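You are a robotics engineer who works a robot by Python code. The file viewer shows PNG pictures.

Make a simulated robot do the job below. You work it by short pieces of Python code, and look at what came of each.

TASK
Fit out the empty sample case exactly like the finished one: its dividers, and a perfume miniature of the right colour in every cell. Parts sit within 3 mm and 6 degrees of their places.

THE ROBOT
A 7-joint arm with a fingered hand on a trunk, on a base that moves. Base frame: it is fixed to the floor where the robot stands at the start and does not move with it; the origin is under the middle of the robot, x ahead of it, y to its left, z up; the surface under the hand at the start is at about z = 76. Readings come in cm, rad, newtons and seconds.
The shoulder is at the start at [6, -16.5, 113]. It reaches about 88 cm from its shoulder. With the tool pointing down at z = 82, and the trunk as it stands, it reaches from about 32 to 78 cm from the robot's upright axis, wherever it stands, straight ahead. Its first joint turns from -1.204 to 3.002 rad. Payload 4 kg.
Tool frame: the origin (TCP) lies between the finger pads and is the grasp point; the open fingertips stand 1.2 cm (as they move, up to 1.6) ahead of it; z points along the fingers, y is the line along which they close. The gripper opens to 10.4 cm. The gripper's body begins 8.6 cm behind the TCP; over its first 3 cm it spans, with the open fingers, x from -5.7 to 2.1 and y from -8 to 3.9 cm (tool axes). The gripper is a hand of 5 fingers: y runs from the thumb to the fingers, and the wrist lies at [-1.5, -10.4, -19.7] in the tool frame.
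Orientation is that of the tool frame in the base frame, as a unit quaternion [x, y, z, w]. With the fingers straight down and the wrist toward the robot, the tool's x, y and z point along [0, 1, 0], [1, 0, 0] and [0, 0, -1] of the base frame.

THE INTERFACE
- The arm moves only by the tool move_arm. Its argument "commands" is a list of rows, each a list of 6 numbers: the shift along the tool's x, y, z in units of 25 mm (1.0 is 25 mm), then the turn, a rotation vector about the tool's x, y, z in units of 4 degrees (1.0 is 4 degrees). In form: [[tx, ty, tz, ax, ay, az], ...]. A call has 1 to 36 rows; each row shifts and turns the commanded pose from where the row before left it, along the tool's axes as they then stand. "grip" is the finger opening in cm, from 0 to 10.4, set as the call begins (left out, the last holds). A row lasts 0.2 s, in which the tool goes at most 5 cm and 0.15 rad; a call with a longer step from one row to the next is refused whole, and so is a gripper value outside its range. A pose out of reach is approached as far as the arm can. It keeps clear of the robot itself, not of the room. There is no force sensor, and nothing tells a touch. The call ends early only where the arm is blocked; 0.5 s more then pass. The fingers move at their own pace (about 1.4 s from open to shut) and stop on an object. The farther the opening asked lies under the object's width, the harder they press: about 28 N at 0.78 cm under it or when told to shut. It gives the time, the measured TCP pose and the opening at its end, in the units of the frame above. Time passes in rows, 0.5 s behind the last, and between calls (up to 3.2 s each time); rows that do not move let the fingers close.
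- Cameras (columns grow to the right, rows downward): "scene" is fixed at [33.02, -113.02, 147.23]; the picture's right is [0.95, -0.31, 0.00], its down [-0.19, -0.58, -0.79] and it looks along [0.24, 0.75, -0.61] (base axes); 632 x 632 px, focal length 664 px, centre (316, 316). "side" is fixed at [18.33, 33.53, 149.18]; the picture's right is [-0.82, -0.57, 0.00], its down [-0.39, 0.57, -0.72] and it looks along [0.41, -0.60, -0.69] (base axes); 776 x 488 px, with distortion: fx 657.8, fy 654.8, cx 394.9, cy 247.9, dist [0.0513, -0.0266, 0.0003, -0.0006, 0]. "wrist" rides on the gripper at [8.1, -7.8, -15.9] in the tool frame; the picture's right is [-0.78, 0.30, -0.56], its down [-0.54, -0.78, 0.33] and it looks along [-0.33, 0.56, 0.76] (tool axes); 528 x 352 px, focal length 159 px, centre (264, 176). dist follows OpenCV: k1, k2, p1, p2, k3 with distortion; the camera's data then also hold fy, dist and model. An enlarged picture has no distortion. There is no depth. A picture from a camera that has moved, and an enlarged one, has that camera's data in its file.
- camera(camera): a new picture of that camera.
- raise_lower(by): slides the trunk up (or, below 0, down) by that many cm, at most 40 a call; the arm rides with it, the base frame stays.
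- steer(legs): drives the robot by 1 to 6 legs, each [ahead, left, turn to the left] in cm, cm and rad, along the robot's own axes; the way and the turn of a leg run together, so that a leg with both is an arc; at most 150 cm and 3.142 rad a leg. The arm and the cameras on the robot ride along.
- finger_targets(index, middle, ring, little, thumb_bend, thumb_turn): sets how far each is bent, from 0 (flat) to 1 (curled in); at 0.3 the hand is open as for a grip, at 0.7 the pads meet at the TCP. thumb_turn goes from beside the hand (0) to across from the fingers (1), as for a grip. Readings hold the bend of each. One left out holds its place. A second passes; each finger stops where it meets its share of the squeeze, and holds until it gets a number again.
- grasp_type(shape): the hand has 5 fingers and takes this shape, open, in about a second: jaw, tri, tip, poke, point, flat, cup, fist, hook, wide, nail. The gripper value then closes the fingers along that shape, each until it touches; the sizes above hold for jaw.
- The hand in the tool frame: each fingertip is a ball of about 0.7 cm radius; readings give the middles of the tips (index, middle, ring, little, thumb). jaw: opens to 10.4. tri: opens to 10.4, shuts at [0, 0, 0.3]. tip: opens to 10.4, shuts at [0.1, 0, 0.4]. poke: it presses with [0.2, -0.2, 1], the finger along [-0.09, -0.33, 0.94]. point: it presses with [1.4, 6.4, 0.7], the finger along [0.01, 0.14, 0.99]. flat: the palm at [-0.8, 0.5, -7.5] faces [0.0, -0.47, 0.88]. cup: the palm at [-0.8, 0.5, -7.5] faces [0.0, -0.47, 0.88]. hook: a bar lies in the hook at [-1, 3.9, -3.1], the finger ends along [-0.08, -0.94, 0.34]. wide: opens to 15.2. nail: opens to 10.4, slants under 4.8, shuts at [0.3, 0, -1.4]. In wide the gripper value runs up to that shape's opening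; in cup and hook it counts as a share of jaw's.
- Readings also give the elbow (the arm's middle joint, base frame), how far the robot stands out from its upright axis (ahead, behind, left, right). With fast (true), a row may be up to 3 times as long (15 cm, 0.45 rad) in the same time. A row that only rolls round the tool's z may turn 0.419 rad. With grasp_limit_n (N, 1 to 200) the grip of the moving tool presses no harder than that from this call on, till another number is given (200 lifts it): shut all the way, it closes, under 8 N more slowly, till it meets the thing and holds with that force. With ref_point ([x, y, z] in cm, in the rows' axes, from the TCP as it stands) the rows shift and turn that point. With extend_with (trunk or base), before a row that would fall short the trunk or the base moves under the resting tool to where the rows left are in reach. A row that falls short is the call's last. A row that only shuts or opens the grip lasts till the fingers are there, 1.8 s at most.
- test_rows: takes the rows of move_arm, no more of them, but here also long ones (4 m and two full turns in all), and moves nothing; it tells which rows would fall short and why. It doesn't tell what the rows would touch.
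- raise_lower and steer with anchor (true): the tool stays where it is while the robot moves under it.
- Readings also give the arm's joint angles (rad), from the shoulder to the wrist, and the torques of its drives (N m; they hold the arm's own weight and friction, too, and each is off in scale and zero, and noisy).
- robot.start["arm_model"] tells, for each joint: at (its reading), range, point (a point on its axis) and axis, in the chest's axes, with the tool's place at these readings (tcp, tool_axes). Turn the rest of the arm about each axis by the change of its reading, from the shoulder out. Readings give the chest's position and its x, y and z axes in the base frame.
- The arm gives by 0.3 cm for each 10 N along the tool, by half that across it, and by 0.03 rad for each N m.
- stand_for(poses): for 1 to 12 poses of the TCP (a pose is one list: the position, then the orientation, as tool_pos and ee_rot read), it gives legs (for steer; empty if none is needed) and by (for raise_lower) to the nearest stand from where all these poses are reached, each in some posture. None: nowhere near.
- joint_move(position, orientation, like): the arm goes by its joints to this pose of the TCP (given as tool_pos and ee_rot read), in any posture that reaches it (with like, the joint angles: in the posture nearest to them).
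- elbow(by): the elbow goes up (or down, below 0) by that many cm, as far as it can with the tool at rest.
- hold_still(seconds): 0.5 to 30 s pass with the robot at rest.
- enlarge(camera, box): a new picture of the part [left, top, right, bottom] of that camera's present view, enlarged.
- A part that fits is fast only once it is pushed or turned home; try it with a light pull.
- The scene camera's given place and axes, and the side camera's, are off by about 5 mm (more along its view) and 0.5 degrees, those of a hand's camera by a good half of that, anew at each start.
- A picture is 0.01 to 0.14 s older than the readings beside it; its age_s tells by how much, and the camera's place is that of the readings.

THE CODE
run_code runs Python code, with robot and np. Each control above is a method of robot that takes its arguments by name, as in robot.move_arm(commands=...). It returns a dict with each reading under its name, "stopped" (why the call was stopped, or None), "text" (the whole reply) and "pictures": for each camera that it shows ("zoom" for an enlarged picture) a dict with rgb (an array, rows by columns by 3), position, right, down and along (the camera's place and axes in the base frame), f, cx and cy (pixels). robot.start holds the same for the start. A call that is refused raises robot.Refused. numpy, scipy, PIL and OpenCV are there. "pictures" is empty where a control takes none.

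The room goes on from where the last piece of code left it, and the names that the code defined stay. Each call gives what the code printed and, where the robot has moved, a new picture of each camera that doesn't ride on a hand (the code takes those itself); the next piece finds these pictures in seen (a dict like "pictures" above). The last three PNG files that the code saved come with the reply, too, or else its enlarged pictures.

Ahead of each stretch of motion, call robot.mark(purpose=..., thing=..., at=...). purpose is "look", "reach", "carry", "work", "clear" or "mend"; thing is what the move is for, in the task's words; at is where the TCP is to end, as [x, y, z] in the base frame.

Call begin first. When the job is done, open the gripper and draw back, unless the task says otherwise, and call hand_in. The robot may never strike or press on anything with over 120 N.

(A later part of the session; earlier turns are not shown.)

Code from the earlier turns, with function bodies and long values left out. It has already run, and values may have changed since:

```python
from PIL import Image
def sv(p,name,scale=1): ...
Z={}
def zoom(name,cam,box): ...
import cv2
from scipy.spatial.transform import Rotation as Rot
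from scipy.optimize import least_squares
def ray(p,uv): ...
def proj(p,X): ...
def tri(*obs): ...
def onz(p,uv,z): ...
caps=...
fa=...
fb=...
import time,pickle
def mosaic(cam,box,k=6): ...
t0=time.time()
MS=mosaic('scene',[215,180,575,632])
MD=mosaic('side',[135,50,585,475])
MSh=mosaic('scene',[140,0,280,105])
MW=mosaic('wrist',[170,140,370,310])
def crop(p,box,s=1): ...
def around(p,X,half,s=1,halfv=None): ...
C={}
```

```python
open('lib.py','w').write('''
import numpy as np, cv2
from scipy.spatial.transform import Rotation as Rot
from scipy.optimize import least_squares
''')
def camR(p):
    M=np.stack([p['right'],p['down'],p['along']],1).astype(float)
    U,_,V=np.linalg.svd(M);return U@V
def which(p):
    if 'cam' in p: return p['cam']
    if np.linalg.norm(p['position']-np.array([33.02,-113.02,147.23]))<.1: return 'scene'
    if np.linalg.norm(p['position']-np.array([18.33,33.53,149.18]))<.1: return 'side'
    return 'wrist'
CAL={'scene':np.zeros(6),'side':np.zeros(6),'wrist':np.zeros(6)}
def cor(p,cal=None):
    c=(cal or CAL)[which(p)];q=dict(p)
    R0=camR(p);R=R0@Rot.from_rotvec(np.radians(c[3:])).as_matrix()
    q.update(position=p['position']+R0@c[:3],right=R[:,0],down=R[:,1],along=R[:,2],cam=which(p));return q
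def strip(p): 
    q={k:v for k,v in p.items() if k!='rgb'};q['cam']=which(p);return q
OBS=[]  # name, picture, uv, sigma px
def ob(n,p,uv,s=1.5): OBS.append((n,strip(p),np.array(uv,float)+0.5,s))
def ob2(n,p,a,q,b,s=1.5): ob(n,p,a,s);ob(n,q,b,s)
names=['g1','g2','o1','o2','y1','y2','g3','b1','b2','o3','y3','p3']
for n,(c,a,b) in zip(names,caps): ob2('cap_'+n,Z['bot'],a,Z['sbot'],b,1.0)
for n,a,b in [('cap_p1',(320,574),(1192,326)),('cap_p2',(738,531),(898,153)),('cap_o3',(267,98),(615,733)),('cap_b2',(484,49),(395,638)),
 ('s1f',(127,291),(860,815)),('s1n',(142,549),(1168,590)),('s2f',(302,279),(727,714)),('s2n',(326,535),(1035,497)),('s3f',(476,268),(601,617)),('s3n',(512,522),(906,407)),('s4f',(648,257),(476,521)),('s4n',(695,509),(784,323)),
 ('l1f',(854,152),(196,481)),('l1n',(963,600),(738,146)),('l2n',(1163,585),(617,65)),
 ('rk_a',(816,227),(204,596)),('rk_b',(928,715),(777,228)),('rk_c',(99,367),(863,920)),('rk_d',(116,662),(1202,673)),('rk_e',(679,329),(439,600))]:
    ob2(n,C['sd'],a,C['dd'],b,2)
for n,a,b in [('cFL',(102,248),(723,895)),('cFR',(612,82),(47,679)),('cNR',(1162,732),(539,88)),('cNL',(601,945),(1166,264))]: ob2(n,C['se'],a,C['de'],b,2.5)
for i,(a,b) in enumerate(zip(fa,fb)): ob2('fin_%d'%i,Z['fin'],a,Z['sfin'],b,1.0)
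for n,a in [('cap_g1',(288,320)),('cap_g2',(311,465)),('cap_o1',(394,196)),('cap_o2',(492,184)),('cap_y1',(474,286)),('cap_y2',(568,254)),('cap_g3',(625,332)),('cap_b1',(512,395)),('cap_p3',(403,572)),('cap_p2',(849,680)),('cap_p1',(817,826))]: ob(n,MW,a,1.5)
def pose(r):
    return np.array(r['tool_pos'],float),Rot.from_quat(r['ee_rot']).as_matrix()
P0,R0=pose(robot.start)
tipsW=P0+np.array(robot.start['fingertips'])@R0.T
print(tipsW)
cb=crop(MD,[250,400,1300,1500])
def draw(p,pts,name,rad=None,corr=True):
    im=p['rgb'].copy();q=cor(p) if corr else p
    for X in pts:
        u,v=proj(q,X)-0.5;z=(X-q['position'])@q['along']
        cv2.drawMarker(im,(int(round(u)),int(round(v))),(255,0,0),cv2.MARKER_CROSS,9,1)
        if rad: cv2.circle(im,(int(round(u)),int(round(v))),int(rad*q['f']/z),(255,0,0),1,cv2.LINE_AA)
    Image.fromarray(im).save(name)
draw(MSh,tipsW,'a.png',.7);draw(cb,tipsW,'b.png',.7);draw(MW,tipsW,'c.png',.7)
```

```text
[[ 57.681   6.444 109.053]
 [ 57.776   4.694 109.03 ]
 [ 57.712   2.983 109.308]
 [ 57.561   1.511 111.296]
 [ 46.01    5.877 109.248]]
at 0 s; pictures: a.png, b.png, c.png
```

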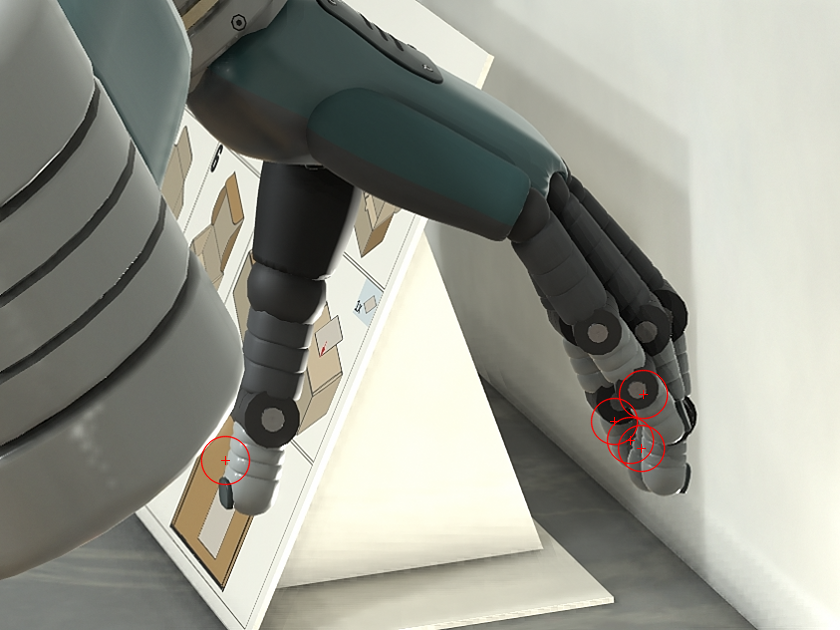

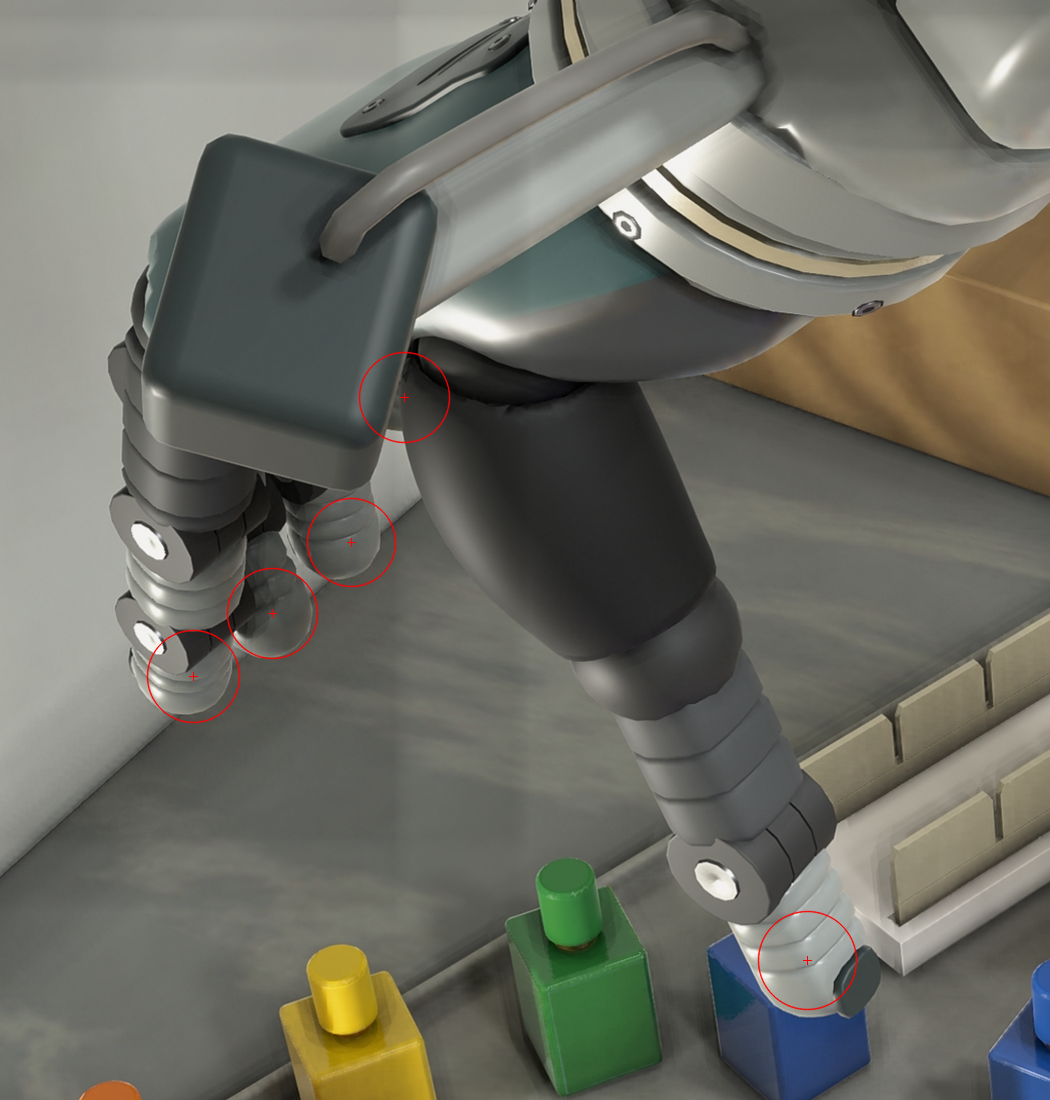

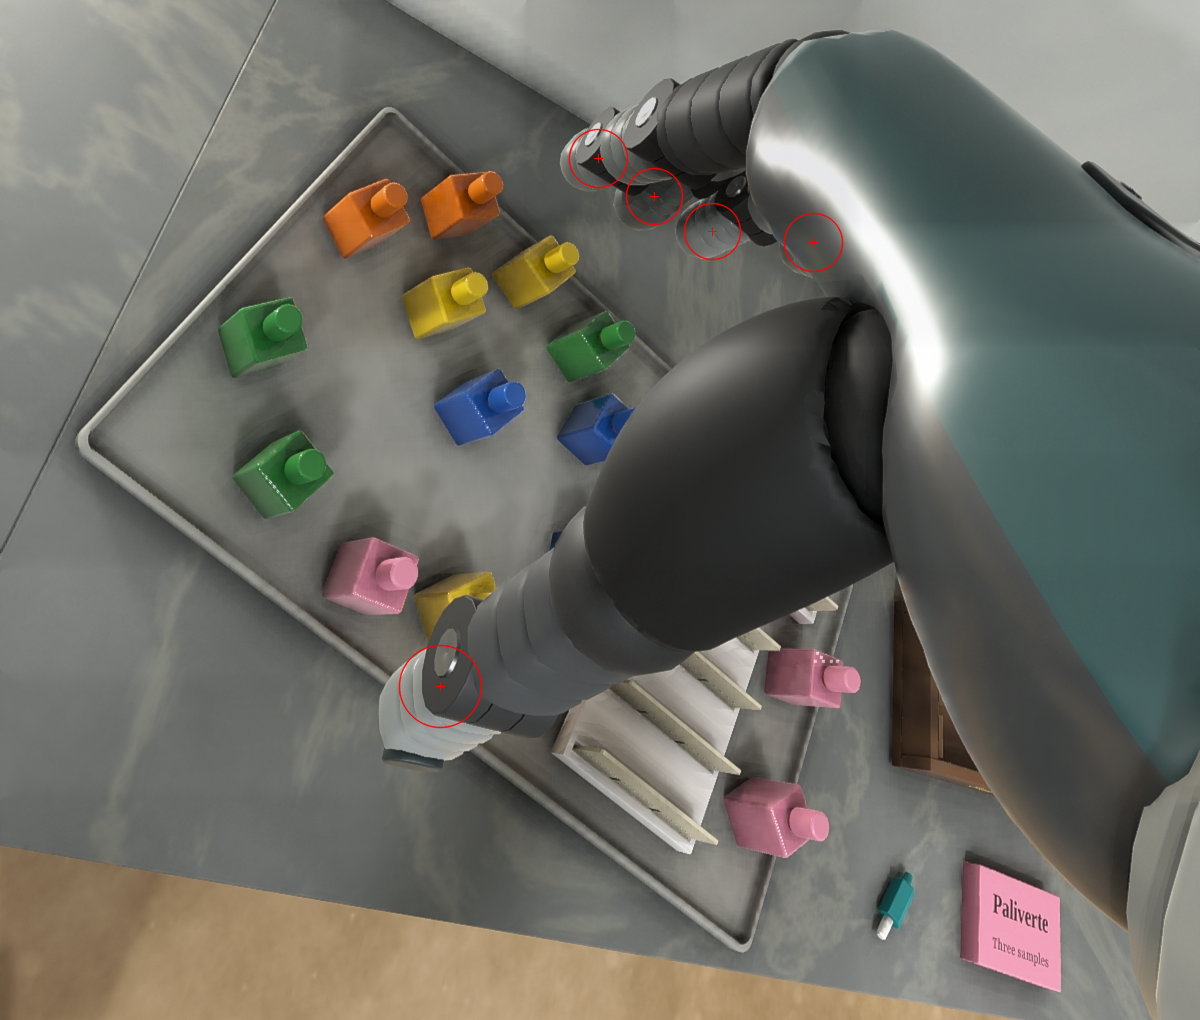

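```python
KNOWN={}  # name -> (X, sigma)
for i,n in enumerate(['t0_i','t0_m','t0_r','t0_l','t0_t']): KNOWN[n]=(tipsW[i],0.1)
ob('t0_t',MSh,(252,490),3);ob('t0_r',MSh,(665,473),3);ob('t0_l',MSh,(669,424),3)
for n,a in [('t0_t',(803,965)),('t0_i',(185,668)),('t0_m',(270,613)),('t0_r',(337,533))]: ob(n,cb,a,5)
for n,a in [('t0_t',(424,706)),('t0_i',(591,160)),('t0_m',(644,201)),('t0_r',(706,229))]: ob(n,MW,a,5)
PLANES=[('cap_',.02),('fin_',.02),('rk_',.03),('c[FN]',.03),('s\d',.04),('l\d',.04)]
import re
TOBS=[] # (feature, picture, uv, sigma, P, R): points fixed in the tool frame
TK={}
def ba(verbose=True):
    global PT,TP
    nm=sorted({o[0] for o in OBS});nm=[n for n in nm if n in KNOWN or sum(o[0]==n for o in OBS)>1]
    X0=[KNOWN[n][0] if n in KNOWN else tri(*[(cor(o[1]),o[2]) for o in OBS if o[0]==n])[0] for n in nm]
    ix={n:i for i,n in enumerate(nm)};obs=[o for o in OBS if o[0] in ix]
    tn=sorted({o[0] for o in TOBS});tix={n:i for i,n in enumerate(tn)}
    T0=[]
    for n in tn:
        oo=[]
        for o in TOBS:
            if o[0]==n:
                q=cor(o[1]);P,R=o[4],o[5]
                q=dict(q,position=(q['position']-P)@R,right=q['right']@R,down=q['down']@R,along=q['along']@R);oo.append((q,o[2]))
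        T0.append(TK[n][0] if n in TK else tri(*oo)[0])
    groups=[([ix[n] for n in nm if re.match(g,n)],s) for g,s in PLANES]
    allo=obs+TOBS
    Rn=np.array([camR(o[1]) for o in allo]);Pn=np.array([o[1]['position'] for o in allo],float)
    ci=np.array([['scene','side','wrist'].index(o[1]['cam']) for o in allo])
    xn=np.array([[(o[2][0]-o[1]['cx'])/o[1]['f'],(o[2][1]-o[1]['cy'])/o[1]['f']] for o in allo]);w=np.array([o[1]['f']/o[3] for o in allo])
    pi=np.array([ix[o[0]] for o in obs]);ti=np.array([tix[o[0]] for o in TOBS],int)
    tP=np.array([o[4] for o in TOBS]).reshape(-1,3);tR=np.array([o[5] for o in TOBS]).reshape(-1,3,3)
    sig=np.array([[.4,.4,.7,.35,.35,.35]]*2+[[.2,.2,.3,.2,.2,.2]])
    def un(x): return x[:18].reshape(3,6),x[18:18+3*len(nm)].reshape(-1,3),x[18+3*len(nm):].reshape(-1,3)
    def rep(x):
        c,X,T=un(x);dR=Rot.from_rotvec(np.radians(c[:,3:])).as_matrix()
        XX=np.vstack([X[pi],tP+np.einsum('nij,nj->ni',tR,T[ti])]) if len(ti) else X[pi]
        Y=np.einsum('nji,nj->ni',Rn,XX-Pn)-c[ci,:3];Y=np.einsum('nji,nj->ni',dR[ci],Y)
        return (Y[:,:2]/Y[:,2:]-xn)*w[:,None]
    def res(x):
        c,X,T=un(x);r=[rep(x).ravel(),(c/sig).ravel()]
        for n,(K,s) in KNOWN.items():
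            if n in ix:r.append((X[ix[n]]-K)/s)
        for n,(K,s) in TK.items():
            if n in tix:r.append((T[tix[n]]-K)/s)
        for g,s in groups:
            if g:r.append((X[g,2]-X[g,2].mean())/s)
        return np.concatenate(r)
    x0=np.concatenate([CAL['scene'],CAL['side'],CAL['wrist'],np.ravel(X0),np.ravel(T0)])
    s=least_squares(res,x0,loss='soft_l1',f_scale=2)
    c,X,T=un(s.x)
    for i,k in enumerate(['scene','side','wrist']):CAL[k]=c[i].copy()
    PT=dict(zip(nm,X));TP=dict(zip(tn,T));r=rep(s.x)
    cov=np.linalg.inv(s.jac.T@s.jac);sd=np.sqrt(np.diag(cov))
    if verbose:
        print(c);print('sd',sd[:18].reshape(3,6));print('rms',np.sqrt((r**2).mean()),'sd cFL',sd[18+3*ix['cFL']:21+3*ix['cFL']])
        for o,e in zip(allo,r):
            if np.linalg.norm(e)>2.5:print(o[0],o[1]['cam'],e*o[3])
ba()
for n,X in PT.items(): print(n,X)
```

```text
code9:7: SyntaxWarning: invalid escape sequence '\d'
  PLANES=[('cap_',.02),('fin_',.02),('rk_',.03),('c[FN]',.03),('s\d',.04),('l\d',.04)]
code9:7: SyntaxWarning: invalid escape sequence '\d'
  PLANES=[('cap_',.02),('fin_',.02),('rk_',.03),('c[FN]',.03),('s\d',.04),('l\d',.04)]
[[-0.264 -0.104 -0.557  0.209 -0.178 -0.084]
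 [-0.067  0.048  0.632  0.081  0.025 -0.229]
 [ 0.12  -0.114  0.171  0.05   0.218 -0.111]]
sd [[0.287 0.239 0.539 0.072 0.121 0.108]
 [0.16  0.12  0.279 0.086 0.122 0.108]
 [0.09  0.09  0.141 0.121 0.126 0.129]]
rms 0.4803501580518091 sd cFL [0.134 0.239 0.162]
cFL [ 57.578 -44.833  79.442]
cFR [ 68.027 -43.498  79.452]
cNL [ 59.796 -62.159  79.45 ]
cNR [ 70.221 -60.834  79.438]
cap_b1 [63.884 -6.113 82.482]
cap_b2 [ 59.323 -15.648  82.49 ]
cap_g1 [61.35   6.183 82.486]
cap_g2 [55.928  2.169 82.485]
cap_g3 [ 70.915 -11.447  82.486]
cap_o1 [70.17   4.344 82.485]
cap_o2 [74.357 -0.247 82.482]
cap_o3 [ 54.398 -16.037  82.489]
cap_p1 [ 51.275 -32.246  82.49 ]
cap_p2 [ 59.248 -33.371  82.488]
cap_p3 [53.519 -3.971 82.488]
cap_y1 [68.236 -1.753 82.487]
cap_y2 [73.263 -6.276 82.489]
cap_y3 [54.008 -9.21  82.479]
fin_0 [ 63.2   -68.426  82.971]
fin_1 [ 66.159 -69.087  82.975]
fin_10 [ 64.304 -78.09   82.974]
fin_11 [ 67.332 -78.732  82.967]
fin_12 [ 60.657 -80.466  82.966]
fin_13 [ 63.683 -81.1    82.972]
fin_14 [ 66.707 -81.756  82.967]
fin_2 [ 69.177 -69.697  82.975]
fin_3 [ 62.543 -71.46   82.973]
fin_4 [ 65.545 -72.084  82.971]
fin_5 [ 68.55  -72.718  82.97 ]
fin_6 [ 61.91  -74.468  82.975]
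fin_7 [ 64.934 -75.069  82.97 ]
fin_8 [ 67.969 -75.713  82.974]
fin_9 [ 61.291 -77.481  82.969]
l1f [ 66.808 -18.561  80.198]
l1n [ 63.718 -33.901  80.161]
l2n [ 67.591 -34.663  80.165]
rk_a [ 66.2   -17.796  77.845]
rk_b [ 62.904 -34.342  77.826]
rk_c [ 50.012 -18.215  77.879]
rk_d [ 48.046 -27.885  77.824]
rk_e [ 62.141 -20.534  77.838]
s1f [ 50.561 -18.796  80.171]
s1n [ 48.815 -27.465  80.159]
s2f [ 54.163 -19.505  80.175]
s2n [ 52.398 -28.168  80.177]
s3f [ 57.749 -20.242  80.176]
s3n [ 56.028 -28.893  80.184]
s4f [ 61.372 -20.96   80.188]
s4n [ 59.606 -29.597  80.182]
t0_i [ 57.704   6.425 109.091]
t0_l [ 57.554   1.502 111.261]
t0_m [ 57.737   4.688 108.996]
t0_r [ 57.754   3.034 109.374]
t0_t [ 45.959   5.879 109.202]
at 0 s; pictures: none, as the robot has not moved
```

```python
C['sf']=around(cor(MS),[63.7,-77.5,80],400,1.5,380);sv(C['sf'],'a.png')
C['df']=around(cor(MD),[64.9,-74,80],290,2.3,230);sv(C['df'],'b.png')
def around(p,X,half,s=1,halfv=None):
    u,v=proj(cor(p),X);hv=halfv or half
    return crop(p,[u-half,v-hv,u+half,v+hv],s)
C['sf']=around(MS,[63.7,-77.5,80],400,1.5,380);sv(C['sf'],'a.png')
C['df']=around(MD,[64.9,-74,80],290,2.3,230);sv(C['df'],'b.png')
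C['sl']=around(MS,[65.6,-33.5,78.5],170,3.5,150);sv(C['sl'],'c.png')
```

```text
at 0 s; pictures: a.png, b.png, c.png
```

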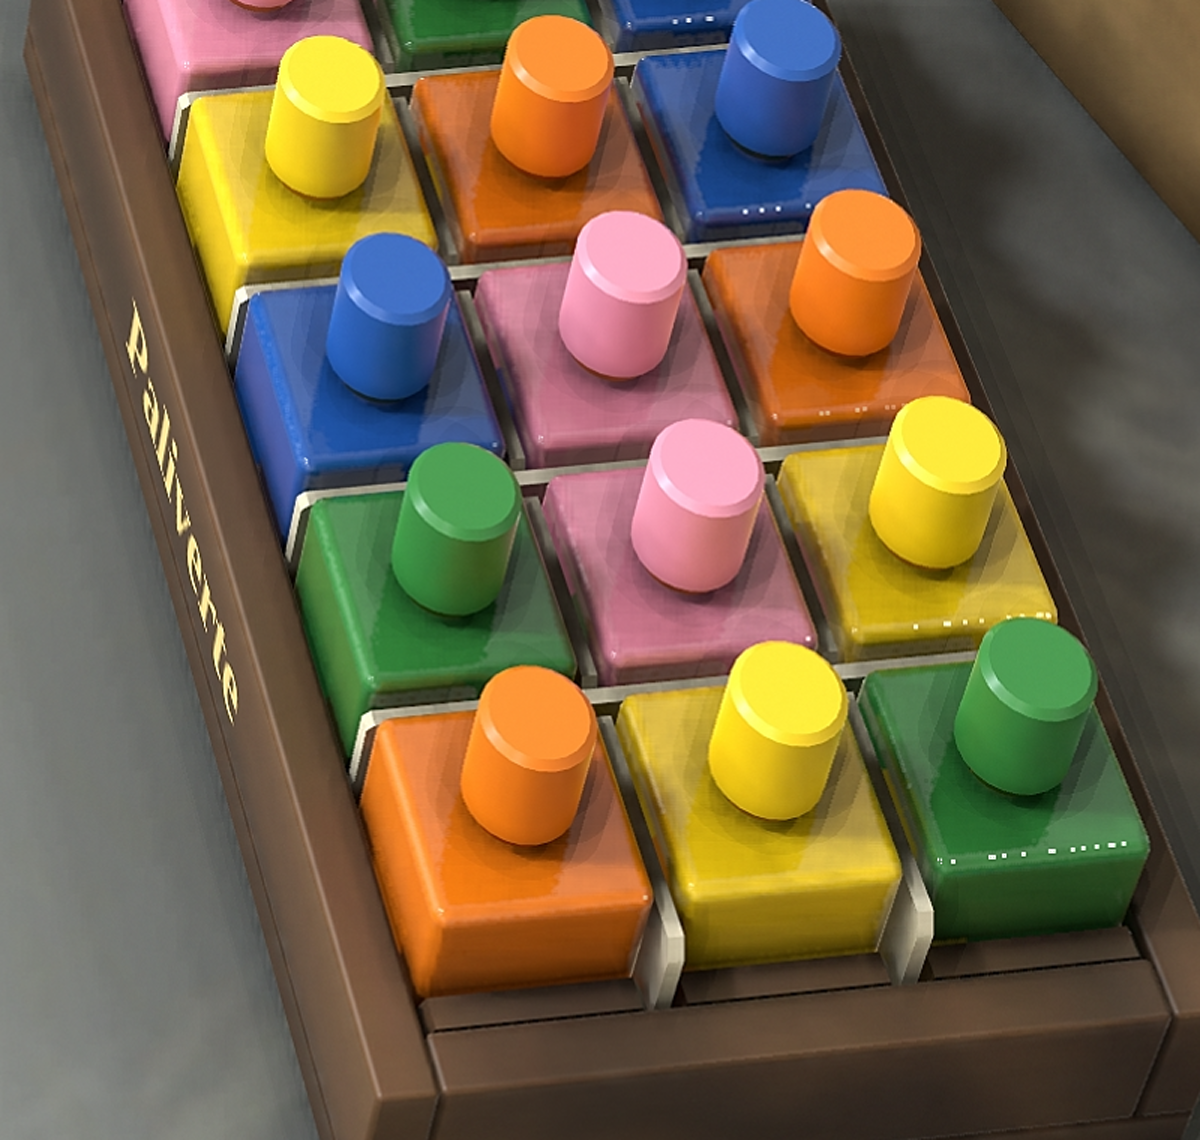

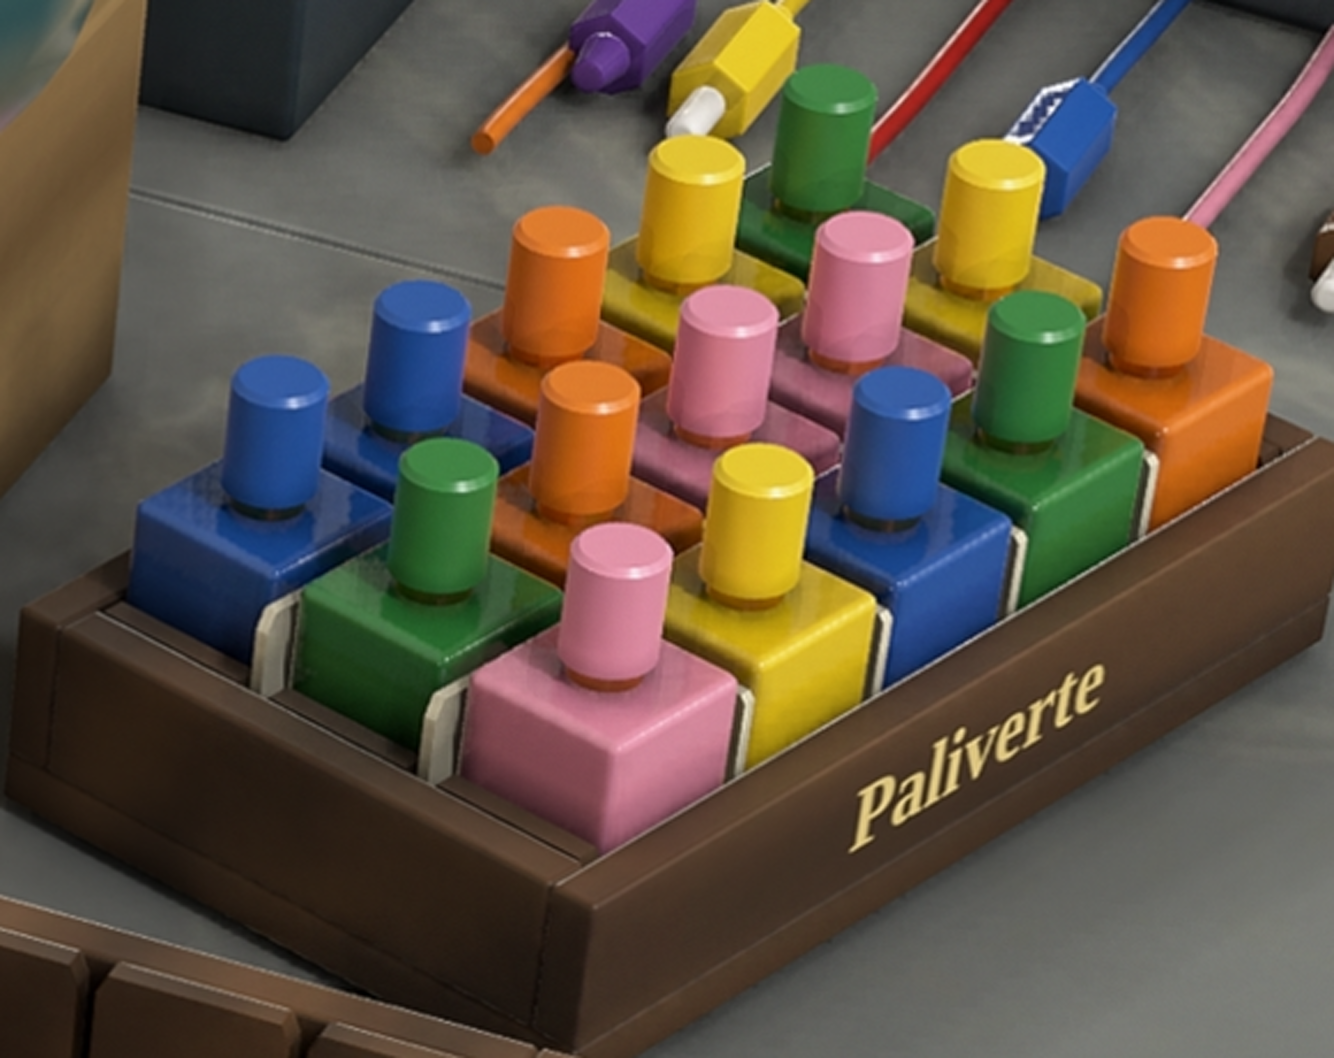

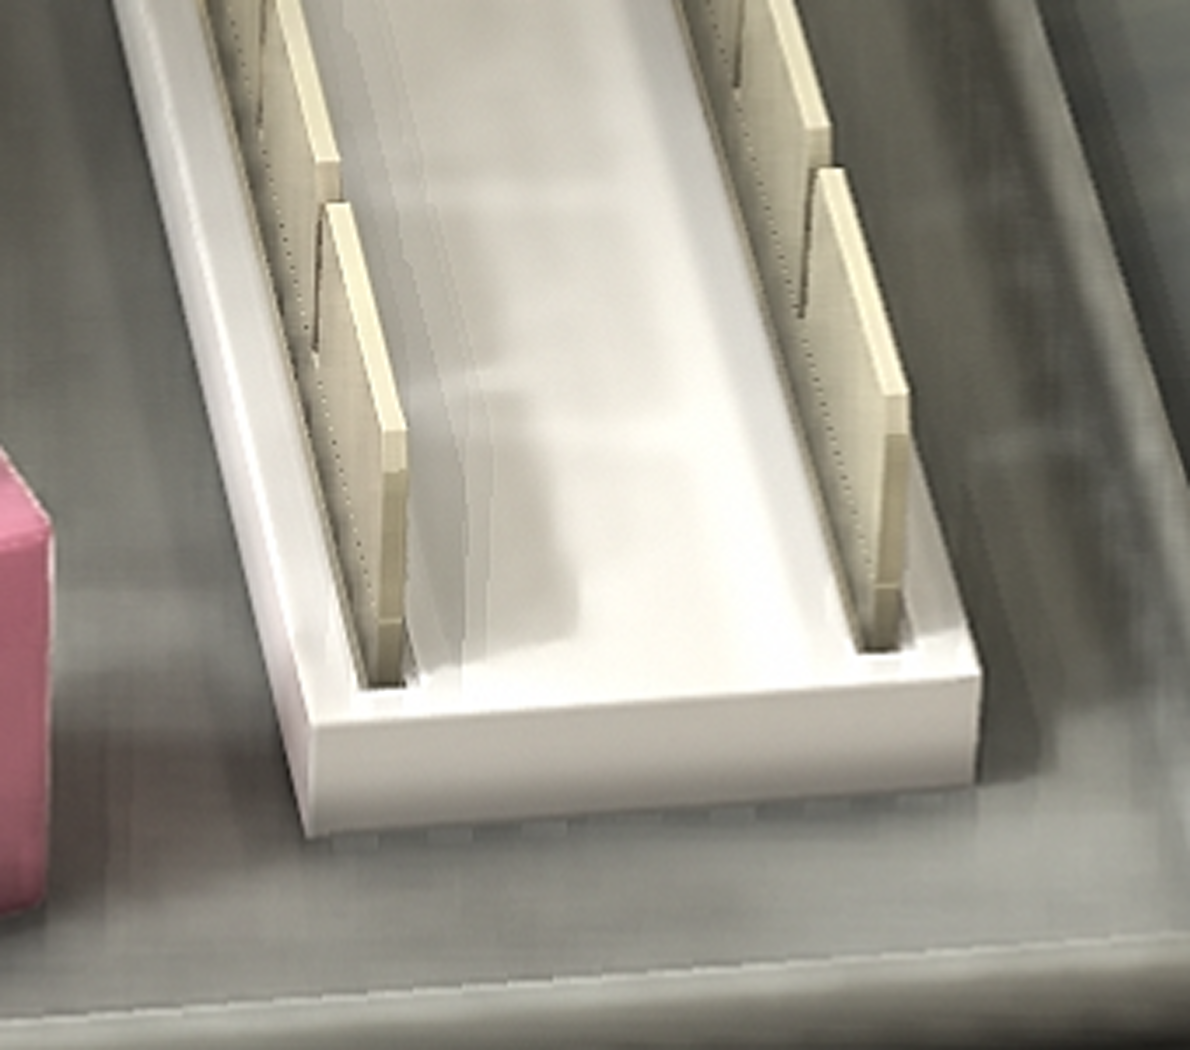

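```python
def T2(p,a,q,b): return tri((cor(p),np.add(a,.5)),(cor(q),np.add(b,.5)))
def OZ(p,a,z): return onz(cor(p),np.add(a,.5),z)
def onplane(p,uv,X0,n):
    o,d=ray(cor(p),np.add(uv,.5));return o+d*((X0-o)@n)/(d@n)
print('short top ends in fin')
for a,b in [((186,97),(742,688)),((245,290),(882,608)),((305,494),(1019,528)),((372,714),(1151,452))]: print(T2(C['sf'],a,C['df'],b))
print('bottle top corners');print(T2(C['sf'],(438,915),C['df'],(1272,368)))
cc=np.array([PT[k] for k in('cFL','cFR','cNR','cNL')]);CC=cc.mean(0)
eu=(cc[1]-cc[0]+cc[2]-cc[3])/2;ev=(cc[0]-cc[3]+cc[1]-cc[2])/2
print(CC,np.linalg.norm(eu),np.linalg.norm(ev),np.degrees(np.arctan2(eu[1],eu[0])),np.degrees(np.arctan2(ev[1],ev[0])))
th=np.arctan2(ev[1],ev[0])-np.pi/2;RC=Rot.from_rotvec([0,0,th]).as_matrix()
def toC(X): return (np.array(X)-CC)@RC
print('inner top corners')
for a,b in [((160,261),(692,850)),((594,116),(120,670)),((1093,714),(566,124)),((622,901),(1102,277))]: print(toC(T2(C['se'],a,C['de'],b)[0]))
print('block tops')
for a,b in [((294,217),(532,777)),((326,207),(488,763)),((443,168),(337,716)),((475,159),(293,702)),((751,823),(943,229)),((788,811),(901,218)),((913,761),(759,179)),((950,748),(719,167))]: print(toC(T2(C['se'],a,C['de'],b)[0]))
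print('slot bottoms')
for a in [(305,320),(318,316),(453,273),(465,269),(600,226)]: print(toC(onplane(C['se'],a,CC+RC[:,1]*7.6,RC[:,1])))
for a in [(542,262),(708,307),(723,311),(889,358),(904,361)]: print(toC(onplane(C['de'],a,CC-RC[:,1]*7.6,RC[:,1])))
print('table',toC(T2(C['se'],(98,372),C['de'],(718,1045))[0]))
S0=robot.start['pictures']['scene']
print('block',OZ(C['dd'],(500,99),76.35),OZ(S0,(400,343),76.35),OZ(S0,(579,552),76.35))
b0=OZ(C['dd'],(500,99),76.35)
print([onplane(S0,a,b0,np.array([0,1,0.])) for a in [(400,311)]])
print('edges',[OZ(S0,a,76.35) for a in [(165,240),(250,412),(350,620),(96,252),(45,110),(330,150),(470,275)]])
print('floor',[OZ(S0,a,0) for a in [(158,484),(138,570),(60,605)]])
print('rack',T2(C['sd'],(932,757),C['dd'],(777,267)),T2(C['sd'],(119,703),C['dd'],(1199,713)))
```

```text
short top ends in fin
(array([ 61.608, -69.753,  80.689]), [0.03, 0.03])
(array([ 60.984, -72.769,  80.688]), [0.0, 0.0])
(array([ 60.338, -75.77 ,  80.721]), [0.0, 0.0])
(array([ 59.726, -78.787,  80.704]), [0.02, 0.02])
bottle top corners
(array([ 59.153, -81.526,  80.96 ]), [0.02, 0.02])
[ 63.906 -52.831  79.446] 10.521473773152351 17.470223836684113 7.261505321289429 97.25335800779831
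inner top corners
[-4.479  7.997 -0.013]
[4.449 8.049 0.023]
[ 4.451 -7.959  0.005]
[-4.474 -8.058 -0.066]
block tops
[-1.911  7.791  0.213]
[-1.245  7.792  0.208]
[1.132 7.798 0.215]
[1.81  7.79  0.199]
[-1.948 -7.742  0.208]
[-1.257 -7.755  0.179]
[ 1.107 -7.716  0.187]
[ 1.792 -7.735  0.188]
slot bottoms
[-1.662  7.6   -2.246]
[-1.395  7.6   -2.254]
[ 1.407  7.6   -2.305]
[ 1.658  7.6   -2.305]
[ 4.518  7.6   -2.357]
[ 4.54  -7.6   -2.398]
[ 1.68  -7.6   -2.339]
[ 1.424 -7.6   -2.333]
[-1.391 -7.6   -2.311]
[-1.64  -7.6   -2.287]
table [-5.367  8.538 -2.851]
block [ 71.894 -35.801  76.35 ] [ 71.922 -36.522  76.35 ] [ 76.781 -79.172  76.35 ]
[array([ 71.714, -35.801,  82.593])]
edges [array([38.901,  8.843, 76.35 ]), array([ 44.389, -44.41 ,  76.35 ]), array([ 47.638, -78.685,  76.35 ]), array([25.053,  8.401, 76.35 ]), array([14.972, 93.996, 76.35 ]), array([85.857, 41.178, 76.35 ]), array([ 92.769, -21.948,  76.35 ])]
floor [array([26.658, 10.444,  0.   ]), array([ 18.795, -14.149,   0.   ]), array([  0.576, -17.69 ,   0.   ])]
rack (array([ 62.968, -34.338,  76.65 ]), [0.03, 0.03]) (array([ 48.023, -27.828,  76.68 ]), [0.04, 0.04])
at 0 s; pictures: none, as the robot has not moved
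```

```python
AM=robot.start['arm_model'];qa=np.array(AM['at']);qr=np.array(AM['range']);Ap=np.array(AM['point']);Aa=np.array(AM['axis']);Aa/=np.linalg.norm(Aa,axis=1)[:,None]
Rt=np.array(AM['tool_axes']).T;U,_,V=np.linalg.svd(Rt);Rt=U@V
def fk(q,full=False):
    R=np.eye(3);t=np.zeros(3);pts=[];axs=[]
    for i in range(7):
        pts.append(R@Ap[i]+t);axs.append(R@Aa[i])
        Ri=Rot.from_rotvec(Aa[i]*(q[i]-qa[i])).as_matrix()
        t=t+R@(Ap[i]-Ri@Ap[i]);R=R@Ri
    P=R@np.array(AM['tcp'])+t
    return (P,R@Rt,np.array(pts),np.array(axs)) if full else (P,R@Rt)
def Rpsi(psi):
    c,s=np.cos(np.radians(psi)),np.sin(np.radians(psi))
    return np.array([[-s,c,0],[c,s,0],[0,0,-1.]])
def ik(P,R,q0,it=100):
    q=q0.copy()
    for k in range(it):
        p,r,pts,axs=fk(q,True)
        e=np.concatenate([(P-p)/30,Rot.from_matrix(R@r.T).as_rotvec()])
        if np.linalg.norm(e)<1e-4:break
        J=np.vstack([np.cross(axs,p-pts).T/30,axs.T])
        dq=J.T@np.linalg.solve(J@J.T+1e-3*np.eye(6),e)
        dq*=min(1,.25/np.abs(dq).max())
        q=np.clip(q+dq,qr[:,0]+.03,qr[:,1]-.03)
    return q,np.linalg.norm(e),pts
print(Rpsi(0),R0)
tg={'o2':[74.4,-.2,82],'g1':[61.4,6.2,82],'s1':[49.7,-23,80],'p1':[51.3,-32.2,82],'L':[67,-27,80],'cF':[63,-46,82],'cN':[68,-59,82],'cNup':[68,-59,90]}
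for base in [(0,-15,113),(0,-20,113),(5,-20,113),(8,-20,113),(8,-20,120),(12,-22,120)]:
    print(base)
    for n,P in tg.items():
        out=''
        q00,e,_=ik(np.array(P)-base,Rpsi(0),qa,200)
        row={}
        for seq in (range(0,136,15),range(0,-106,-15)):
            q=q00
            for psi in seq:
                q,e,pts=ik(np.array(P)-base,Rpsi(psi),q)
                row[psi]=(min((q-qr[:,0]).min(),(qr[:,1]-q).min()) if e<1e-3 else -1)
        print('%5s'%n,' '.join('%4.1f'%row[k] if row[k]>0 else '   x' for k in sorted(row)))
print('     ',' '.join('%4d'%k for k in sorted(row)))
```

```text
[[-0.  1.  0.]
 [ 1.  0.  0.]
 [ 0.  0. -1.]] [[ 0.003  1.    -0.001]
 [ 1.    -0.003  0.001]
 [ 0.001 -0.001 -1.   ]]
(0, -15, 113)
   o2    x    x    x    x    x    x    x    x  0.1    x    x    x    x    x    x    x    x
   g1    x    x    x    x    x  0.0  0.1  0.2  0.3  0.4  0.3    x    x    x    x    x    x
   s1  0.0  0.0  0.0  0.1  0.2  0.4  0.4  0.3  0.4  0.5  0.4    x    x    x    x    x    x
   p1  0.0  0.0  0.1  0.2  0.4  0.4  0.4  0.4  0.5  0.5    x    x    x    x    x    x    x
    L  0.2  0.2  0.3  0.4  0.6  0.5  0.6  0.6  0.6  0.1    x    x    x    x    x    x    x
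   cF  0.2  0.3  0.4  0.6  0.6  0.6  0.7  0.6  0.1    x    x    x    x    x    x    x    x
   cN    x  0.6  0.7  0.7  0.7  0.8  0.4    x    x    x    x    x    x    x    x    x    x
 cNup  0.2  0.5  0.6  0.7  0.8  0.7  0.3    x    x    x    x    x    x    x    x    x    x
(0, -20, 113)
   o2    x    x    x    x    x    x    x    x    x    x    x    x    x    x    x    x    x
   g1    x    x    x    x    x    x    x  0.1  0.1  0.2  0.2    x    x    x    x    x    x
   s1  0.0  0.0  0.0  0.1  0.2  0.4  0.4  0.4  0.4  0.5  0.5  0.1    x    x    x    x    x
   p1  0.0  0.0  0.0  0.1  0.3  0.5  0.4  0.4  0.5  0.5  0.2    x    x    x    x    x    x
    L    x  0.2  0.3  0.4  0.5  0.6  0.6  0.6  0.7  0.2    x    x    x    x    x    x    x
   cF  0.1  0.2  0.4  0.5  0.6  0.5  0.6  0.7  0.3    x    x    x    x    x    x    x    x
   cN  0.3  0.5  0.6  0.7  0.7  0.7  0.6  0.1    x    x    x    x    x    x    x    x    x
 cNup  0.3  0.4  0.5  0.7  0.8  0.8  0.5  0.1    x    x    x    x    x    x    x    x    x
(5, -20, 113)
   o2    x    x    x    x    x    x    x  0.1  0.2  0.2    x    x    x    x    x    x    x
   g1    x    x    x    x    x    x  0.0  0.1  0.2  0.3  0.3  0.1    x    x    x    x    x
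   s1  0.0  0.0  0.0  0.0  0.1  0.3  0.4  0.3  0.3  0.3  0.4  0.2    x    x    x    x    x
   p1  0.0  0.0  0.0  0.1  0.2  0.3  0.3  0.3  0.3  0.3  0.3    x    x    x    x    x    x
    L  0.0  0.1  0.2  0.3  0.4  0.5  0.5  0.5  0.6  0.5    x    x    x    x    x    x    x
   cF  0.1  0.2  0.3  0.4  0.5  0.5  0.5  0.6  0.4    x    x    x    x    x    x    x    x
   cN  0.3  0.4  0.6  0.6  0.6  0.7  0.7  0.2    x    x    x    x    x    x    x    x    x
 cNup  0.2  0.3  0.4  0.6  0.7  0.8  0.6  0.2    x    x    x    x    x    x    x    x    x
(8, -20, 113)
   o2    x    x    x    x    x    x  0.1  0.2  0.3  0.3    x    x    x    x    x    x    x
   g1    x    x    x    x    x    x  0.1  0.1  0.2  0.3  0.3  0.3    x    x    x    x    x
   s1  0.0  0.0  0.0  0.0  0.0  0.2  0.3  0.2  0.2  0.2  0.3  0.2    x    x    x    x    x
   p1  0.0  0.0  0.0  0.0  0.2  0.2  0.2  0.2  0.2  0.2  0.3    x    x    x    x    x    x
    L  0.0  0.1  0.1  0.3  0.4  0.5  0.5  0.5  0.6  0.6  0.1    x    x    x    x    x    x
   cF  0.0  0.1  0.2  0.4  0.5  0.5  0.5  0.6  0.5    x    x    x    x    x    x    x    x
   cN  0.3  0.4  0.5  0.6  0.6  0.6  0.7  0.3    x    x    x    x    x    x    x    x    x
 cNup  0.1  0.3  0.4  0.5  0.7  0.7  0.7  0.3    x    x    x    x    x    x    x    x    x
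(8, -20, 120)
   o2    x    x    x    x    x    x    x  0.1  0.2  0.3    x    x    x    x    x    x    x
   g1    x    x    x    x    x    x    x  0.1  0.2  0.2  0.3  0.3    x    x    x    x    x
   s1  0.0  0.0  0.0  0.0  0.1  0.3  0.2  0.1  0.1  0.0  0.1  0.1    x    x    x    x    x
   p1  0.0  0.0  0.0  0.1  0.2  0.2  0.1  0.1  0.1  0.2  0.3  0.0    x    x    x    x    x
    L  0.1  0.2  0.2  0.3  0.4  0.4  0.3  0.4  0.4  0.5  0.2    x    x    x    x    x    x
   cF  0.1  0.2  0.3  0.4  0.4  0.3  0.3  0.4  0.6    x    x    x    x    x    x    x    x
   cN  0.4  0.5  0.6  0.5  0.5  0.5  0.6  0.4    x    x    x    x    x    x    x    x    x
 cNup  0.3  0.4  0.5  0.6  0.6  0.6  0.8  0.3    x    x    x    x    x    x    x    x    x
(12, -22, 120)
   o2    x    x    x    x    x    x  0.1  0.2  0.2  0.3  0.2    x    x    x    x    x    x
   g1    x    x    x    x    x    x    x  0.1  0.1  0.2  0.2  0.2    x    x    x    x    x
   s1  0.0  0.0  0.0  0.0  0.0  0.2  0.2  0.1    x    x  0.0  0.2  0.1    x    x    x    x
   p1  0.0  0.0  0.0  0.0  0.1  0.2  0.1    x    x  0.1  0.2  0.1    x    x    x    x    x
    L  0.0  0.1  0.2  0.3  0.4  0.4  0.3  0.3  0.3  0.4  0.3    x    x    x    x    x    x
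   cF  0.1  0.2  0.3  0.4  0.3  0.3  0.2  0.3  0.5  0.3    x    x    x    x    x    x    x
   cN  0.3  0.4  0.5  0.5  0.4  0.4  0.5  0.6    x    x    x    x    x    x    x    x    x
 cNup  0.2  0.3  0.4  0.6  0.5  0.6  0.7  0.5    x    x    x    x    x    x    x    x    x
      -105  -90  -75  -60  -45  -30  -15    0   15   30   45   60   75   90  105  120  135
at 0 s; pictures: none, as the robot has not moved
```

```python
from scipy.spatial import ConvexHull
from scipy.ndimage import map_coordinates
import colorsys
DIM=dict(w=2.7,hb=3.87,H=5.86,rc=0.66,c0=4.2)
def bottle_parts(D=None):
    D=D or DIM
    a=D['w']/2;b=0.10;V=[]
    for sx in(-1,1):
        for sy in(-1,1):
            for z,sz in((0,1),(D['hb'],-1)):
                V+=[[sx*a,sy*(a-b),z+sz*b],[sx*(a-b),sy*a,z+sz*b],[sx*(a-b),sy*(a-b),z]]
    t=np.linspace(0,2*np.pi,32,endpoint=False);cp=[]
    for r,z in((D['rc']-.08,D['c0']),(D['rc'],D['c0']+.08),(D['rc'],D['H']-.08),(D['rc']-.08,D['H'])): cp+=list(np.stack([r*np.cos(t),r*np.sin(t),0*t+z],1))
    return [np.array(V),np.array(cp)]
HUE={'g':(125,35),'o':(24,13),'y':(51,11),'b':(218,22),'p':(335,25)}
def cmask(rgb,c):
    hsv=cv2.cvtColor(np.ascontiguousarray(rgb,np.float32)/255,cv2.COLOR_RGB2HSV)
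    h0,dh=HUE[c];d=np.abs((hsv[...,0]-h0+180)%360-180)
    smin={'p':.2,'o':.62,'y':.5,'g':.35,'b':.4}[c]
    return np.clip((dh-d)/4+.5,0,1)*np.clip((hsv[...,1]-smin)/.1+.5,0,1)*(hsv[...,2]>.08)
def xf(x,V):  # x: pos(3), tilt x,y (deg), yaw(deg)
    return V@RX(x).T+x[:3]
def RX(x): return Rot.from_rotvec(np.radians([x[3],x[4],0])).as_matrix()@Rot.from_rotvec([0,0,np.radians(x[5])]).as_matrix()
def inside(poly,pts,m=0):
    pl=poly.astype(np.float32).reshape(-1,1,2)
    return np.array([cv2.pointPolygonTest(pl,(float(a),float(b)),True)>-m for a,b in pts],bool)
def sil_samples(q,x,parts,step=5):
    polys=[];S=[]
    for k,V in enumerate(parts):
        uv=proj(q,xf(x,V));h=ConvexHull(uv).vertices;polys.append(uv[h]);c=uv.mean(0)
        for i,j in zip(h,np.roll(h,-1)):
            d=uv[j]-uv[i];L=np.linalg.norm(d)
            if L<1.5:continue
            n=np.array([d[1],-d[0]])/L
            if n@(uv[i]-c)<0:n=-n
            m=max(1,int(L/step))
            for t in (np.arange(m)+.5)/m:S.append((k,i,j,t,*(uv[i]+t*d),*n))
    S=np.array(S);keep=np.ones(len(S),bool)
    for k,pl in enumerate(polys):
        o=S[:,0]!=k;keep[o]&=~inside(pl,S[o,4:6],4)
    return S[keep],polys
def find_edges(rgb,S,c,N):
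    ts=np.arange(-N-5,N+5.01,.5)
    xy=S[:,None,4:6]+ts[None,:,None]*S[:,None,6:8]-.5
    prof=cv2.remap(rgb,xy[...,0].astype(np.float32),xy[...,1].astype(np.float32),cv2.INTER_LINEAR).astype(np.float32)
    H,W=rgb.shape[:2];inb=((xy[...,0]>=0)&(xy[...,0]<W-1)&(xy[...,1]>=0)&(xy[...,1]<H-1)).all(1)
    m=cmask(prof,c) if isinstance(c,str) else c(prof)
    n=len(ts);idx=np.arange(10,n-10)
    sc=np.stack([m[:,i-8:i-1].mean(1)-m[:,i+2:i+9].mean(1) for i in idx],1)
    g=np.zeros((len(S),n));g[:,2:-2]=np.linalg.norm(prof[:,4:]-prof[:,:-4],axis=2)
    off=np.zeros(len(S));ok=np.zeros(len(S),bool)
    for s in range(len(S)):
        k=np.argmax(sc[s]-.004*np.abs(ts[idx]));i=idx[k]
        if sc[s,k]<.55 or not inb[s]:continue
        w=g[s,i-5:i+6]**3+1e-6;off[s]=(w*ts[i-5:i+6]).sum()/w.sum();ok[s]=True
    return off,ok
def collect(pics,x,c,N,parts,occ=()):
    out=[]
    for p in pics:
        q=cor(p);S,polys=sil_samples(q,x,parts)
        dist=np.linalg.norm((x[:3]-q['position'])[:2])
        for xo in occ:
            if np.linalg.norm((xo[:3]-q['position'])[:2])<dist:
                for V in bottle_parts():
                    uv=proj(q,xf(xo,V))
                    if len(S) and np.abs(uv.mean(0)-S[:,4:6].mean(0)).max()<300: S=S[~inside(uv[ConvexHull(uv).vertices],S[:,4:6],4)]
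        if len(S)==0:continue
        off,ok=find_edges(p['rgb'],S,c,N);S=S[ok];E=S[:,4:6]+off[ok,None]*S[:,6:8]
        if len(S):out.append((q,S,E))
    return out
def sil_res(col,x,parts):
    r=[];allV=xf(x,np.vstack(parts));o=np.cumsum([0]+[len(v) for v in parts])
    for q,S,E in col:
        k=o[S[:,0].astype(int)];X=allV[k+S[:,1].astype(int)]*(1-S[:,3:4])+allV[k+S[:,2].astype(int)]*S[:,3:4]
        r.append(((proj(q,X)-E)*S[:,6:8]).sum(1))
    return np.concatenate(r) if r else np.zeros(0)
def fit_obj(pics,x0,c,free,Ns=(14,8,4),parts=None,occ=(),prior=None):
    x=np.array(x0,float);parts=parts or bottle_parts();xp=x.copy()
    pr=np.array(prior if prior is not None else [1,1,1,10,10,30.])
    for N in Ns:
        col=collect(pics,x,c,N,parts,occ)
        def f(v):
            y=x.copy();y[free]=v;return np.concatenate([sil_res(col,y,parts),((y-xp)/pr)[free]])
        s=least_squares(f,x[free],loss='cauchy',f_scale=max(1,N/5));x[free]=s.x
    r=sil_res(col,x,parts)
    return x,dict(n=[len(a[1]) for a in col],inl=int((np.abs(r)<1.5).sum()),med=round(float(np.median(np.abs(r))),2) if len(r) else 9),col
def overlay(p,items,name=None,color=(255,0,0)):
    im=p['rgb'].copy();q=cor(p)
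    for x,parts in items:
        for V in (parts or bottle_parts()):
            uv=proj(q,xf(np.array(x,float),V))-.5
            cv2.polylines(im,[(uv[ConvexHull(uv).vertices]*16).astype(np.int32)],True,color,1,cv2.LINE_AA,4)
    if name: Image.fromarray(im).save(name)
    return im
PT['cap_b3']=OZ(Z['bot'],(431,270),82.487)
B={n[4:]:np.array([X[0],X[1],X[2]-DIM['H'],0,0,0.]) for n,X in PT.items() if n.startswith('cap_')}
for n in B:
    occ=[B[k] for k in B if k!=n];best=None
    for y0 in range(-45,45,15):
        x0=B[n].copy();x0[5]=y0
        x,info,_=fit_obj([MS,MD],x0,n[0],[5],Ns=(10,5),occ=occ)
        if best is None or info['inl']>best[1]['inl']:best=(x,info)
    B[n]=best[0];print(n,best)
```

```text
b1 (array([ 63.884,  -6.113,  76.622,   0.   ,   0.   , -34.135]), {'n': [78, 98], 'inl': 61, 'med': 2.39})
b2 (array([ 59.323, -15.648,  76.63 ,   0.   ,   0.   ,   5.183]), {'n': [78, 91], 'inl': 91, 'med': 1.42})
g1 (array([61.35 ,  6.183, 76.626,  0.   ,  0.   , 39.989]), {'n': [85, 51], 'inl': 74, 'med': 1.38})
g2 (array([ 55.928,   2.169,  76.625,   0.   ,   0.   , -24.86 ]), {'n': [52, 129], 'inl': 68, 'med': 2.03})
g3 (array([ 70.915, -11.447,  76.626,   0.   ,   0.   , -30.33 ]), {'n': [63, 82], 'inl': 65, 'med': 1.83})
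o1 (array([ 70.17 ,   4.344,  76.625,   0.   ,   0.   , -39.141]), {'n': [49, 69], 'inl': 43, 'med': 2.39})
o2 (array([74.357, -0.247, 76.622,  0.   ,  0.   , 38.337]), {'n': [62, 80], 'inl': 60, 'med': 2.03})
o3 (array([ 54.398, -16.037,  76.629,   0.   ,   0.   ,  -7.266]), {'n': [92, 124], 'inl': 131, 'med': 0.94})
p1 (array([ 51.275, -32.246,  76.63 ,   0.   ,   0.   , -47.745]), {'n': [120, 97], 'inl': 145, 'med': 0.85})
p2 (array([ 59.248, -33.371,  76.628,   0.   ,   0.   ,   4.732]), {'n': [118, 119], 'inl': 166, 'med': 0.73})
p3 (array([53.519, -3.971, 76.628,  0.   ,  0.   ,  0.987]), {'n': [72, 112], 'inl': 85, 'med': 1.62})
y1 (array([ 68.236,  -1.753,  76.627,   0.   ,   0.   , -48.306]), {'n': [89, 85], 'inl': 65, 'med': 2.23})
y2 (array([ 73.263,  -6.276,  76.629,   0.   ,   0.   , -27.722]), {'n': [65, 91], 'inl': 70, 'med': 2.01})
y3 (array([54.008, -9.21 , 76.619,  0.   ,  0.   , 44.53 ]), {'n': [90, 119], 'inl': 121, 'med': 1.11})
b3 (array([ 66.522, -13.955,  76.627,   0.   ,   0.   , -13.949]), {'n': [104, 52], 'inl': 76, 'med': 1.52})
at 0 s; pictures: none, as the robot has not moved
```

```python
keys=['w','hb','H','rc','c0'];nmB=list(B);zf=76.63
for N in (8,5,4):
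    cols={n:collect([MS,MD],B[n],n[0],N,bottle_parts(),[B[k] for k in B if k!=n]) for n in B}
    def f(v):
        D=dict(zip(keys,v[:5]));parts=bottle_parts(D)
        return np.concatenate([sil_res(cols[n],np.array([*v[6+3*i:8+3*i],v[5],0,0,v[8+3*i]]),parts) for i,n in enumerate(nmB)])
    v=np.concatenate([[DIM[k] for k in keys],[zf]]+[B[n][[0,1,5]] for n in nmB])
    s=least_squares(f,v,loss='cauchy',f_scale=1);v=s.x
    DIM.update(zip(keys,v[:5]));zf=v[5]
    for i,n in enumerate(nmB):B[n]=np.array([*v[6+3*i:8+3*i],zf,0,0,v[8+3*i]])
    print(DIM,zf,np.median(np.abs(s.fun)))
for n in B: print(n,B[n],B[n][:2]-PT['cap_'+n][:2])
overlay(around(MS,[63,-6,79],430,1.5,330),[(x,None) for x in B.values()],'a.png')
overlay(around(MD,[63,-5,79],720,.95,540),[(x,None) for x in B.values()],'b.png');
```

```text
{'w': np.float64(2.701507781000776), 'hb': np.float64(3.917775101888057), 'H': np.float64(5.885976827044616), 'rc': np.float64(0.699462816992654), 'c0': np.float64(-506.99932383326103)} 76.69805938404933 0.5433331872946393
{'w': np.float64(2.699957915553239), 'hb': np.float64(3.922180479729396), 'H': np.float64(5.890183951867525), 'rc': np.float64(0.6950062763024942), 'c0': np.float64(-2492.213169396701)} 76.70334516420752 0.5239825756249501
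{'w': np.float64(2.700564453035429), 'hb': np.float64(3.9212478052967588), 'H': np.float64(5.889017340935656), 'rc': np.float64(0.6957894994384205), 'c0': np.float64(482.2624204046816)} 76.7046694991756 0.5166354322107284
b1 [ 63.957  -6.121  76.705   0.      0.    -31.892] [ 0.073 -0.008]
b2 [ 59.297 -15.644  76.705   0.      0.      7.209] [-0.026  0.004]
g1 [61.415  6.203 76.705  0.     0.    43.85 ] [0.065 0.02 ]
g2 [ 55.979   2.172  76.705   0.      0.    -24.164] [0.051 0.002]
g3 [ 70.957 -11.466  76.705   0.      0.    -29.345] [ 0.042 -0.019]
o1 [ 70.273   4.375  76.705   0.      0.    -34.828] [0.103 0.03 ]
o2 [74.418 -0.249 76.705  0.     0.    40.728] [ 0.062 -0.001]
o3 [ 54.379 -16.012  76.705   0.      0.     -6.457] [-0.018  0.025]
p1 [ 51.256 -32.285  76.705   0.      0.    -49.141] [-0.019 -0.039]
p2 [ 59.238 -33.359  76.705   0.      0.      4.89 ] [-0.01   0.012]
p3 [53.543 -3.977 76.705  0.     0.     3.049] [ 0.024 -0.007]
y1 [ 68.289  -1.724  76.705   0.      0.    -45.013] [0.053 0.029]
y2 [ 73.293  -6.269  76.705   0.      0.    -26.974] [0.03  0.008]
y3 [54.008 -9.207 76.705  0.     0.    45.007] [-0.001  0.003]
b3 [ 66.549 -13.971  76.705   0.      0.    -14.565] [ 0.027 -0.016]
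at 0 s; pictures: a.png, b.png
```

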